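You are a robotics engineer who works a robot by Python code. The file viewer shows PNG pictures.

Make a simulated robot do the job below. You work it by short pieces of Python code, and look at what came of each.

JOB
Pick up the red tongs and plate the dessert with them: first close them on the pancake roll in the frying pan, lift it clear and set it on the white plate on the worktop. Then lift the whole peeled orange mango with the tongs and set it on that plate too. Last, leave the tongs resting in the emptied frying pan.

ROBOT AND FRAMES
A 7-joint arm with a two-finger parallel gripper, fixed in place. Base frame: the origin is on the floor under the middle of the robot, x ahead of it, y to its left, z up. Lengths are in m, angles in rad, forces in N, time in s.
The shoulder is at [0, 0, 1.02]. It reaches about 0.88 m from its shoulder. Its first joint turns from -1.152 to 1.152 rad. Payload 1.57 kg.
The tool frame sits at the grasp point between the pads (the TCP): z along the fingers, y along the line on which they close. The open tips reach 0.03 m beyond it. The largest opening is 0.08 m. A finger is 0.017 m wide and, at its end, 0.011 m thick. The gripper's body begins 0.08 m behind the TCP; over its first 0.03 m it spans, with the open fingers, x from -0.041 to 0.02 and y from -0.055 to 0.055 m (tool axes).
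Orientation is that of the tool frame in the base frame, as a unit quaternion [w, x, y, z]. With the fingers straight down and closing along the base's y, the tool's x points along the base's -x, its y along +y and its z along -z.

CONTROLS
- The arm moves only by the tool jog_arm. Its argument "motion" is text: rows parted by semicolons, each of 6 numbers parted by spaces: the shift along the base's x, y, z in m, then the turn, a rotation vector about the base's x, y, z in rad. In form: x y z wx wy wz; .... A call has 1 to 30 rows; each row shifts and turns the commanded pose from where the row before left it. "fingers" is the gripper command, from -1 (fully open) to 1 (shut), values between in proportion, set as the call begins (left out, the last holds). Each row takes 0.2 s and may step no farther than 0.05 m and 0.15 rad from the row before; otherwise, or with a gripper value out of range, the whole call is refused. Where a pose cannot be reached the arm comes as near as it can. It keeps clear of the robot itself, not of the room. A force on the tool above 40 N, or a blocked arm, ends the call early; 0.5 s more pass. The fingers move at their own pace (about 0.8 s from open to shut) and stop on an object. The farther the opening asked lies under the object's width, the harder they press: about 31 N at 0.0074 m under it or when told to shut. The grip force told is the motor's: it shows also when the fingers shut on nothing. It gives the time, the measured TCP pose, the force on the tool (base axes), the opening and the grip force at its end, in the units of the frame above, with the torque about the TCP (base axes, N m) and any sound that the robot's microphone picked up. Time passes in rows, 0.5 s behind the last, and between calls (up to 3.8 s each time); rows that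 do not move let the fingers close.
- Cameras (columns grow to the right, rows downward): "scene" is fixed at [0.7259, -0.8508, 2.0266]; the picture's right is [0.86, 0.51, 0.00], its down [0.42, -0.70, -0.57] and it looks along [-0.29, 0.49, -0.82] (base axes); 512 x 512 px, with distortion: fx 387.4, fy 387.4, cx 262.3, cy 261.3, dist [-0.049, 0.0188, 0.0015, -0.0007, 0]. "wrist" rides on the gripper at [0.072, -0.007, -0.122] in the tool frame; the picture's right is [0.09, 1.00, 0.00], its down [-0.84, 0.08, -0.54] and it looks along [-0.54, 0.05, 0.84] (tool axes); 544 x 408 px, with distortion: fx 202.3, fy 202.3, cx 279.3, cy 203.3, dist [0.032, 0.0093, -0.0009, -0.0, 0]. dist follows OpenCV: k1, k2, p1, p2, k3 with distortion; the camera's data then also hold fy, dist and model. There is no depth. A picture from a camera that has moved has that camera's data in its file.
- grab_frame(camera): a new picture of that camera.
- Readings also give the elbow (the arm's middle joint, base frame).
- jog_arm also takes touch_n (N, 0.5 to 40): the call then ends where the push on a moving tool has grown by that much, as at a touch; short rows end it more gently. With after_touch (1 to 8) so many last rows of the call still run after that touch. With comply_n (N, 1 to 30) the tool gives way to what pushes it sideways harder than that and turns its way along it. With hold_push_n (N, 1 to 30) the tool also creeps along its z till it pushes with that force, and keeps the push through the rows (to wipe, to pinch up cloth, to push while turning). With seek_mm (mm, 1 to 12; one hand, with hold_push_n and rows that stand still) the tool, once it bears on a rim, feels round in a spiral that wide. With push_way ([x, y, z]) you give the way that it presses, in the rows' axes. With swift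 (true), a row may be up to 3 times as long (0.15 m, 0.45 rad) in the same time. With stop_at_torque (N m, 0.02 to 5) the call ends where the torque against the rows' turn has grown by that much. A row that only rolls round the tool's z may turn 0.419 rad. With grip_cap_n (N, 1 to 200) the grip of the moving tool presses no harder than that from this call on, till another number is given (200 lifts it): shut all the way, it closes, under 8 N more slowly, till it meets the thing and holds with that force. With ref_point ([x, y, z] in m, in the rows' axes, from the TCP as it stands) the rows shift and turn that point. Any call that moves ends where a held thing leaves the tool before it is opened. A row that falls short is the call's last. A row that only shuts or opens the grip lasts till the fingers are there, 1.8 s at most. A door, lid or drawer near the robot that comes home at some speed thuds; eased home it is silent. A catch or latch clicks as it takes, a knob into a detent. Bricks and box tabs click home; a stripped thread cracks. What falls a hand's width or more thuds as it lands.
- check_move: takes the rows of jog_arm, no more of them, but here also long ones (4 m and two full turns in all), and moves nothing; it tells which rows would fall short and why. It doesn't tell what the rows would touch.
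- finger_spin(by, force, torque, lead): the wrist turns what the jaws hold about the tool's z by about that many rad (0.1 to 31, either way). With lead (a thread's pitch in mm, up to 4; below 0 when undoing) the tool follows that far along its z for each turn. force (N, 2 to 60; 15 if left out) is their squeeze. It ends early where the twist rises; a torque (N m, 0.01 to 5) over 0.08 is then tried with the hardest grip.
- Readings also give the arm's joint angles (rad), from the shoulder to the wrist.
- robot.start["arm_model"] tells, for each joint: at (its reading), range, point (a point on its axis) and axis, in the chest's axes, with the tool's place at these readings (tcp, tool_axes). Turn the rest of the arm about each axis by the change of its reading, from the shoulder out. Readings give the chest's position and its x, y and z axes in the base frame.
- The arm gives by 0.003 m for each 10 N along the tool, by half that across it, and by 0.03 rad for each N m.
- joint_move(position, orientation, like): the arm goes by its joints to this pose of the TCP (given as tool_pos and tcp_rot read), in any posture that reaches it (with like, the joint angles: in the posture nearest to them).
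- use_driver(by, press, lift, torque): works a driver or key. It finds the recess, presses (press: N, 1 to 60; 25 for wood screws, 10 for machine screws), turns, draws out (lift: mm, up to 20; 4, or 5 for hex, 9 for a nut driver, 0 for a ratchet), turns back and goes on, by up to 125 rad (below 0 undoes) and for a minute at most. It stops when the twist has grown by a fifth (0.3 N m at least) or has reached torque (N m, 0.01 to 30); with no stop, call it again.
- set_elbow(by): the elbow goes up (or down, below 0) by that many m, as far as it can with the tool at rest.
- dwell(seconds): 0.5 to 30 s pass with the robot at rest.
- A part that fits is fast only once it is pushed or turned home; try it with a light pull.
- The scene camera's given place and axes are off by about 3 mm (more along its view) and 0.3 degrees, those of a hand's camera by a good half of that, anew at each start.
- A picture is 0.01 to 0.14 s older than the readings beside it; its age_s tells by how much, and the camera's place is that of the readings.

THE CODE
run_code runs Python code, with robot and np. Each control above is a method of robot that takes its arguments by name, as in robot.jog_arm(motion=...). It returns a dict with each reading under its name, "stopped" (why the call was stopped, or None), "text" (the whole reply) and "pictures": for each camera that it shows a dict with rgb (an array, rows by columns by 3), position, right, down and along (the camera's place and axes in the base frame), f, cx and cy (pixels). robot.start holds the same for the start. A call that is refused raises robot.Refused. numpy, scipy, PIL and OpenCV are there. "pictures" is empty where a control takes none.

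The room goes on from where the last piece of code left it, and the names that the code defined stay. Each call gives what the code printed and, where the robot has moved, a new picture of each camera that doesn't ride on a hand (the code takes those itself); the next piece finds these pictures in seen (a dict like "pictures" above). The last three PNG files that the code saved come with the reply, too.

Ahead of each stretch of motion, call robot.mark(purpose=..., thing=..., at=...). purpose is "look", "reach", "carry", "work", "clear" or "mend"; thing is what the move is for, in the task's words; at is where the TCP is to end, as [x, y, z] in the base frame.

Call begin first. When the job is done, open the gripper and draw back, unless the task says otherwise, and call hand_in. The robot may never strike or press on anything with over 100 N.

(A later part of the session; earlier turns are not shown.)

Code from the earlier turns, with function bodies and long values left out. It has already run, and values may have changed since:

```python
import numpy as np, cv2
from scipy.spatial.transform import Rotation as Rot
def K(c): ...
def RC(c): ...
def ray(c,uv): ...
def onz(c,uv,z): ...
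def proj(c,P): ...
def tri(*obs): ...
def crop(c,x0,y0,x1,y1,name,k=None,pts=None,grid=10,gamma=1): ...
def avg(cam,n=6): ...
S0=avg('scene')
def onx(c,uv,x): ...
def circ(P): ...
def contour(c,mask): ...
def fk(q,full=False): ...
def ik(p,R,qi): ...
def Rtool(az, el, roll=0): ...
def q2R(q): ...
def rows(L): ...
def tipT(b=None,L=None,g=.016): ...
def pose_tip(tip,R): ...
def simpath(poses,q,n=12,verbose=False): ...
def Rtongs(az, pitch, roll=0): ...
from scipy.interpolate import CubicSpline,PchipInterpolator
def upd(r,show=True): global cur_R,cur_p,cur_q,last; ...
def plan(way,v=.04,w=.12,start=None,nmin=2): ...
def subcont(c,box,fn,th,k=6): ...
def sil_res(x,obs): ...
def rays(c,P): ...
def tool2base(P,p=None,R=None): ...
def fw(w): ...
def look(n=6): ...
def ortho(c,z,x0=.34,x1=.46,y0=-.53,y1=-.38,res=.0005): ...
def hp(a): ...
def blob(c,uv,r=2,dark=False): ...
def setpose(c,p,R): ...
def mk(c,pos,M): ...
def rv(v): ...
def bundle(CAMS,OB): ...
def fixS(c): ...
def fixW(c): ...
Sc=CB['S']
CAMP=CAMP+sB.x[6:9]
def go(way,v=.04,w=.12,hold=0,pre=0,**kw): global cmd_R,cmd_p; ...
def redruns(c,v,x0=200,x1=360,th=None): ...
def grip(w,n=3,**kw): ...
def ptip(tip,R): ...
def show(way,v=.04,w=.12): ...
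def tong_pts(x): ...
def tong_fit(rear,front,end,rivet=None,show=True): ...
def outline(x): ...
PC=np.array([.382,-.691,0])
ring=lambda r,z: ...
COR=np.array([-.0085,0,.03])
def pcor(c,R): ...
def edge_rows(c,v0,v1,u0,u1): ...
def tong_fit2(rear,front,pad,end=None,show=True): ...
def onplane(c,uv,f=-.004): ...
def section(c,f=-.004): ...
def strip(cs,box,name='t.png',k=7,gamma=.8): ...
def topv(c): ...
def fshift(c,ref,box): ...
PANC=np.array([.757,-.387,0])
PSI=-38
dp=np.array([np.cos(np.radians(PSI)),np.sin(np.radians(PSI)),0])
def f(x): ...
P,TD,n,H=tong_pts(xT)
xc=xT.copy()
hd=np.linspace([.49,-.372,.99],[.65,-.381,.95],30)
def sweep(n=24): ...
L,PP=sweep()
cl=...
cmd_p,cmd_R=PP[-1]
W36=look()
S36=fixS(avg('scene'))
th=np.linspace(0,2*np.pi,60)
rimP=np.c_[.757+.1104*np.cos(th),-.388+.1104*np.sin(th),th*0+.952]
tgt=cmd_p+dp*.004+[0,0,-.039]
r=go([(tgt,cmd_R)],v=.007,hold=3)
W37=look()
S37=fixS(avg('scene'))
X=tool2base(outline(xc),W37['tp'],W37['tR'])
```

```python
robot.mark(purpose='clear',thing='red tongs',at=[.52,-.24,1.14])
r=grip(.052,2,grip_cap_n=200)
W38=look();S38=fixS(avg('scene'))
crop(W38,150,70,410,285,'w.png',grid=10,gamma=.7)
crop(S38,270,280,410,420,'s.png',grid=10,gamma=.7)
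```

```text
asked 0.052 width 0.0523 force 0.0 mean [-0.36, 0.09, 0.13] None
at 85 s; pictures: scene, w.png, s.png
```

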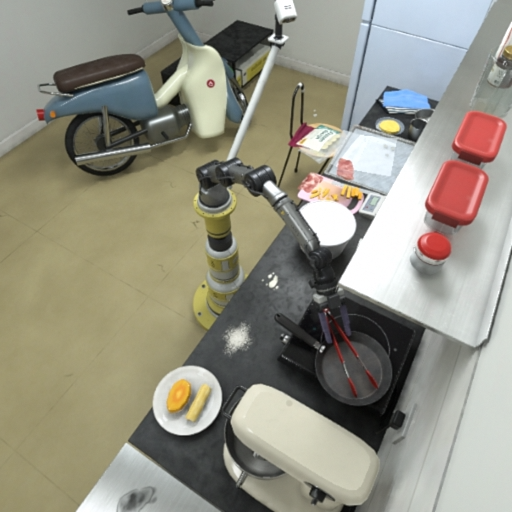

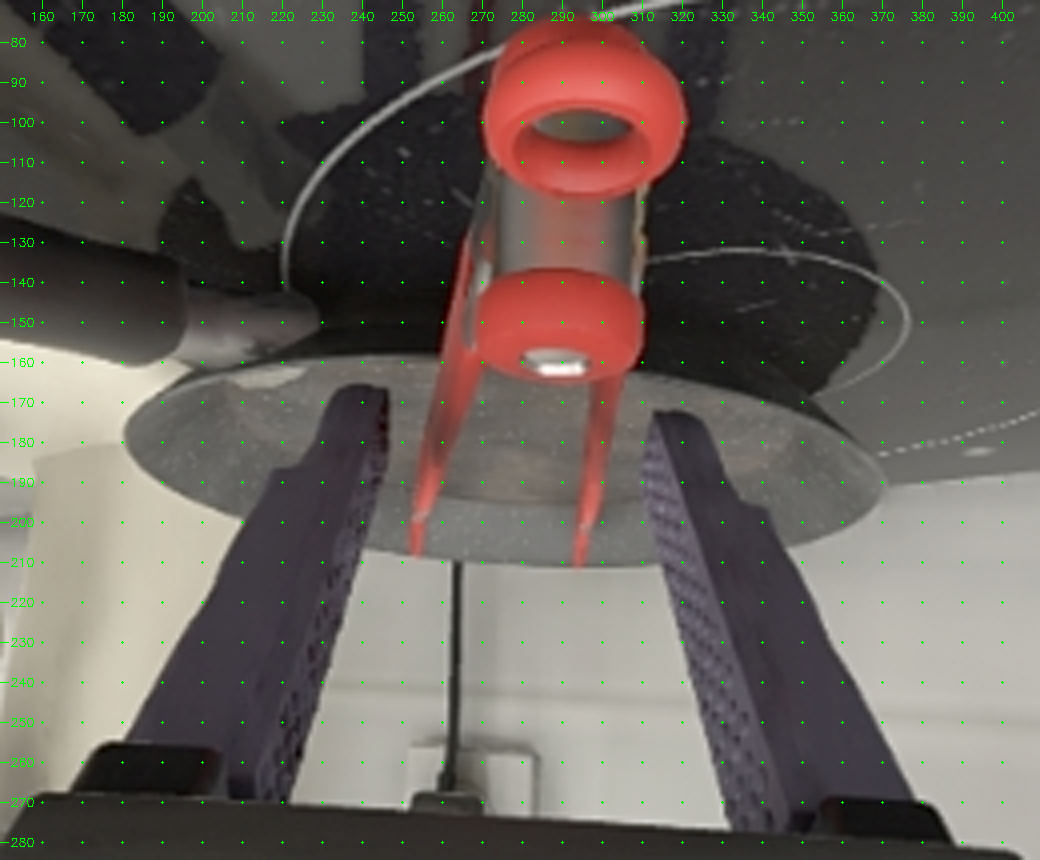

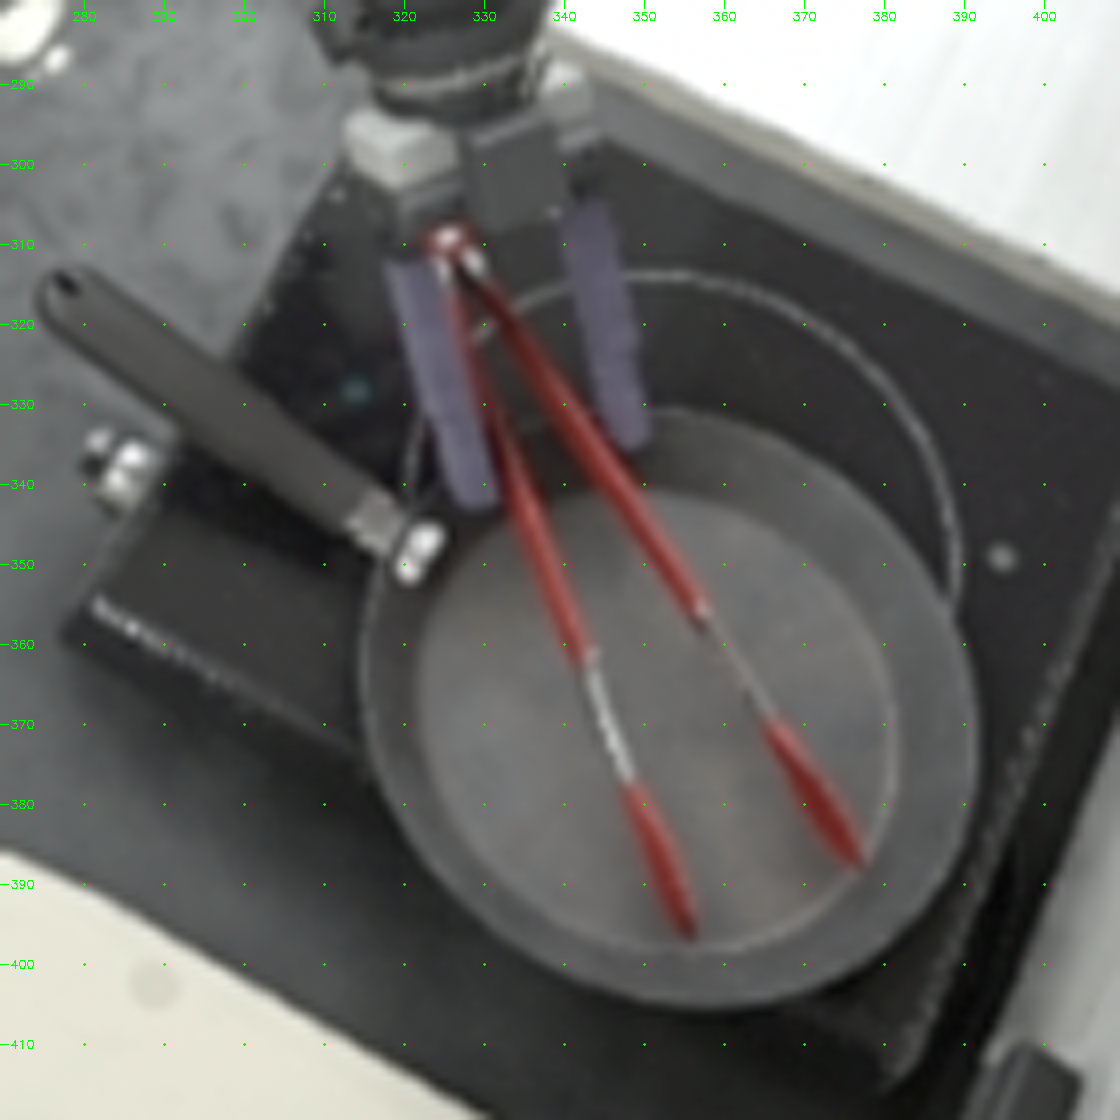

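```python
robot.mark(purpose='clear',thing='red tongs',at=[.52,-.24,1.14])
go([(cmd_p-dp*.02+[0,0,.045],cmd_R)],v=.025)
go([([.52,-.24,1.14],cmd_R)],v=.04,fingers=-1)
W39=look();S39=fixS(avg('scene'))
strip([S0,S39],(140,190,430,512),'s.png',2,.8)
crop(S39,140,290,410,445,'s2.png',grid=20,gamma=.9)
crop(W39,0,0,544,408,'w.png',grid=40,gamma=.8)
for nm,box,z in (('mango',(160,372,192,416),.89),):
    rc=subcont(S39,box,lambda a:a[...,0]-a[...,2],60);P=np.array([onz(Sc,p,z) for p in rc])-PC;print(nm,np.linalg.norm(P[:,:2],axis=1).max())
```

```text
time: 85.6
tool_pos: [0.6536, -0.3067, 1.0263]
tcp_rot: [0.364, 0.299, 0.874, -0.122]
ft_force: [0.4, 0.6, 0.6]
ft_torque: [-0.03, 0.0, -0.02]
gripper_width: 0.0523
finger_force: 0.0
joint angles: [0.38, 0.794, 0.031, 1.094, -0.421, 0.492, 0.578]
elbow: [0.266, -0.106, 1.2561]
joints allow a turn about the tool's z of: [2.443, -3.491]
rows 3 pos err [ 0.     -0.0005  0.0001] [-0.0007 -0.     -0.0005] rot err [ 0.002  -0.0046  0.0058] [ 0.0018 -0.0032  0.0038]
time: 87.3
tool_pos: [0.5204, -0.2395, 1.1393]
tcp_rot: [0.364, 0.299, 0.874, -0.122]
ft_force: [0.1, 0.0, 0.0]
ft_torque: [0.01, 0.02, 0.0]
gripper_width: 0.0802
finger_force: 0.0
joint angles: [0.351, 0.265, 0.08, 1.557, -0.445, 0.517, 0.618]
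elbow: [0.1288, -0.0472, 1.3601]
joints allow a turn about the tool's z of: [2.269, -3.491]
rows 6 pos err [ 0.0004  0.0005 -0.0007] [ 0.0002 -0.0001 -0.0004] rot err [ 0.002  -0.0046  0.0058] [ 0.0019 -0.0059  0.0027]
mango 0.061598434127076385
at 87 s; pictures: scene, s.png, s2.png, w.png
```

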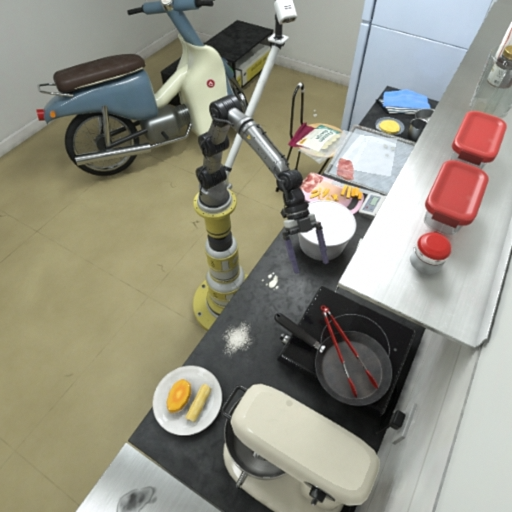

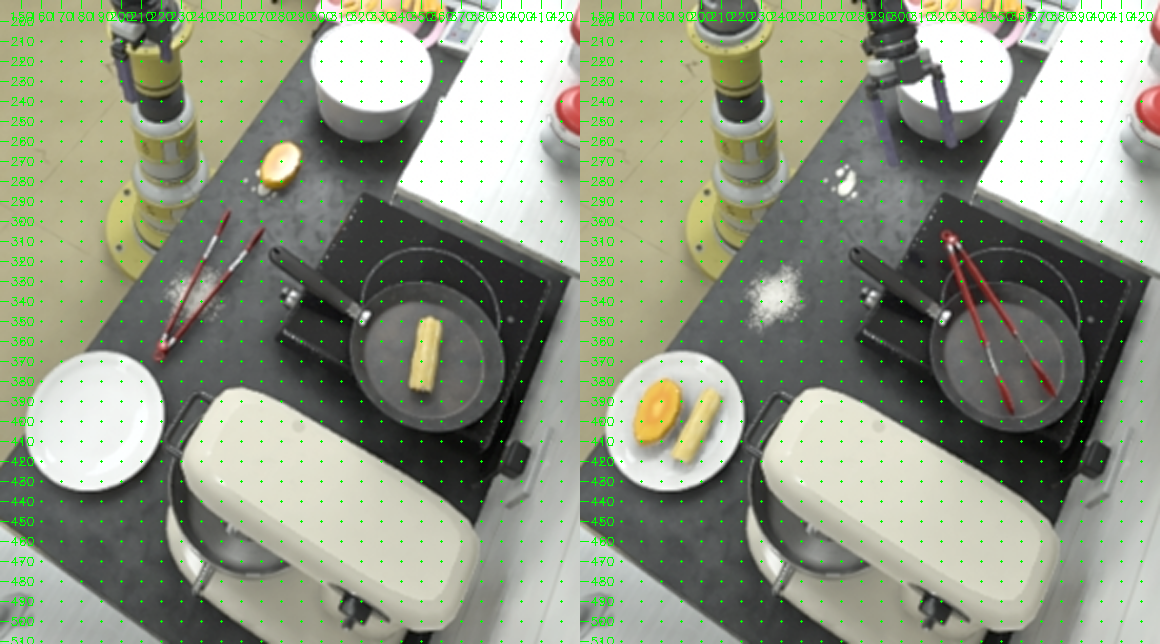

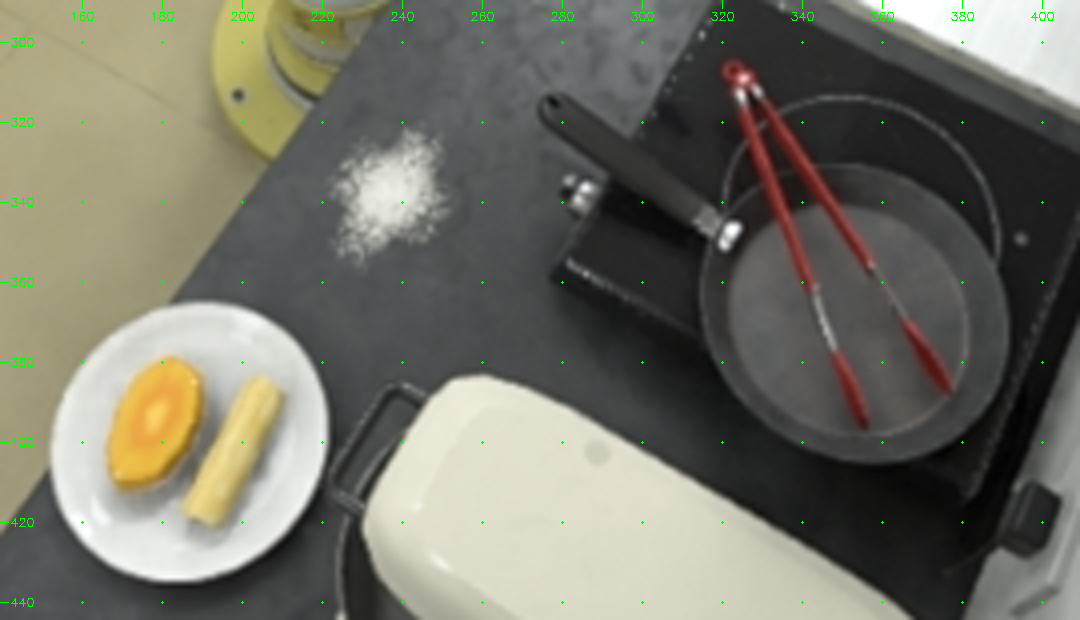

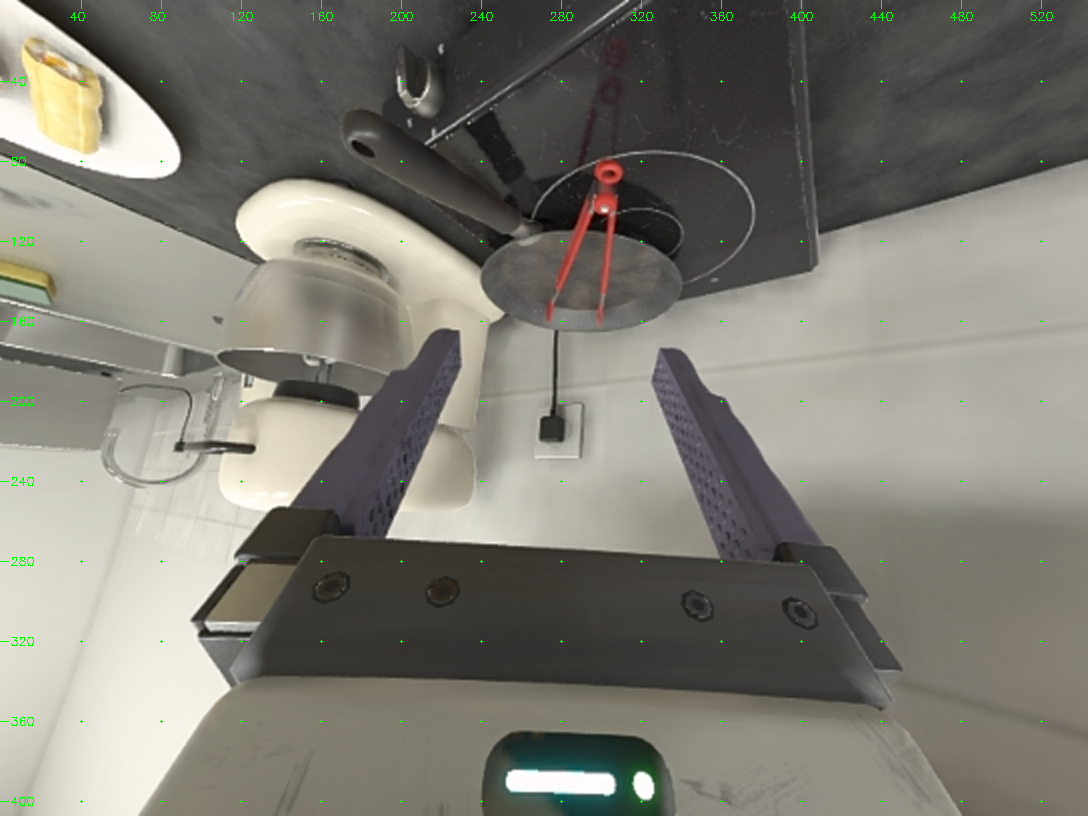

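Request:
hand_in()

```text
Handed in.
```

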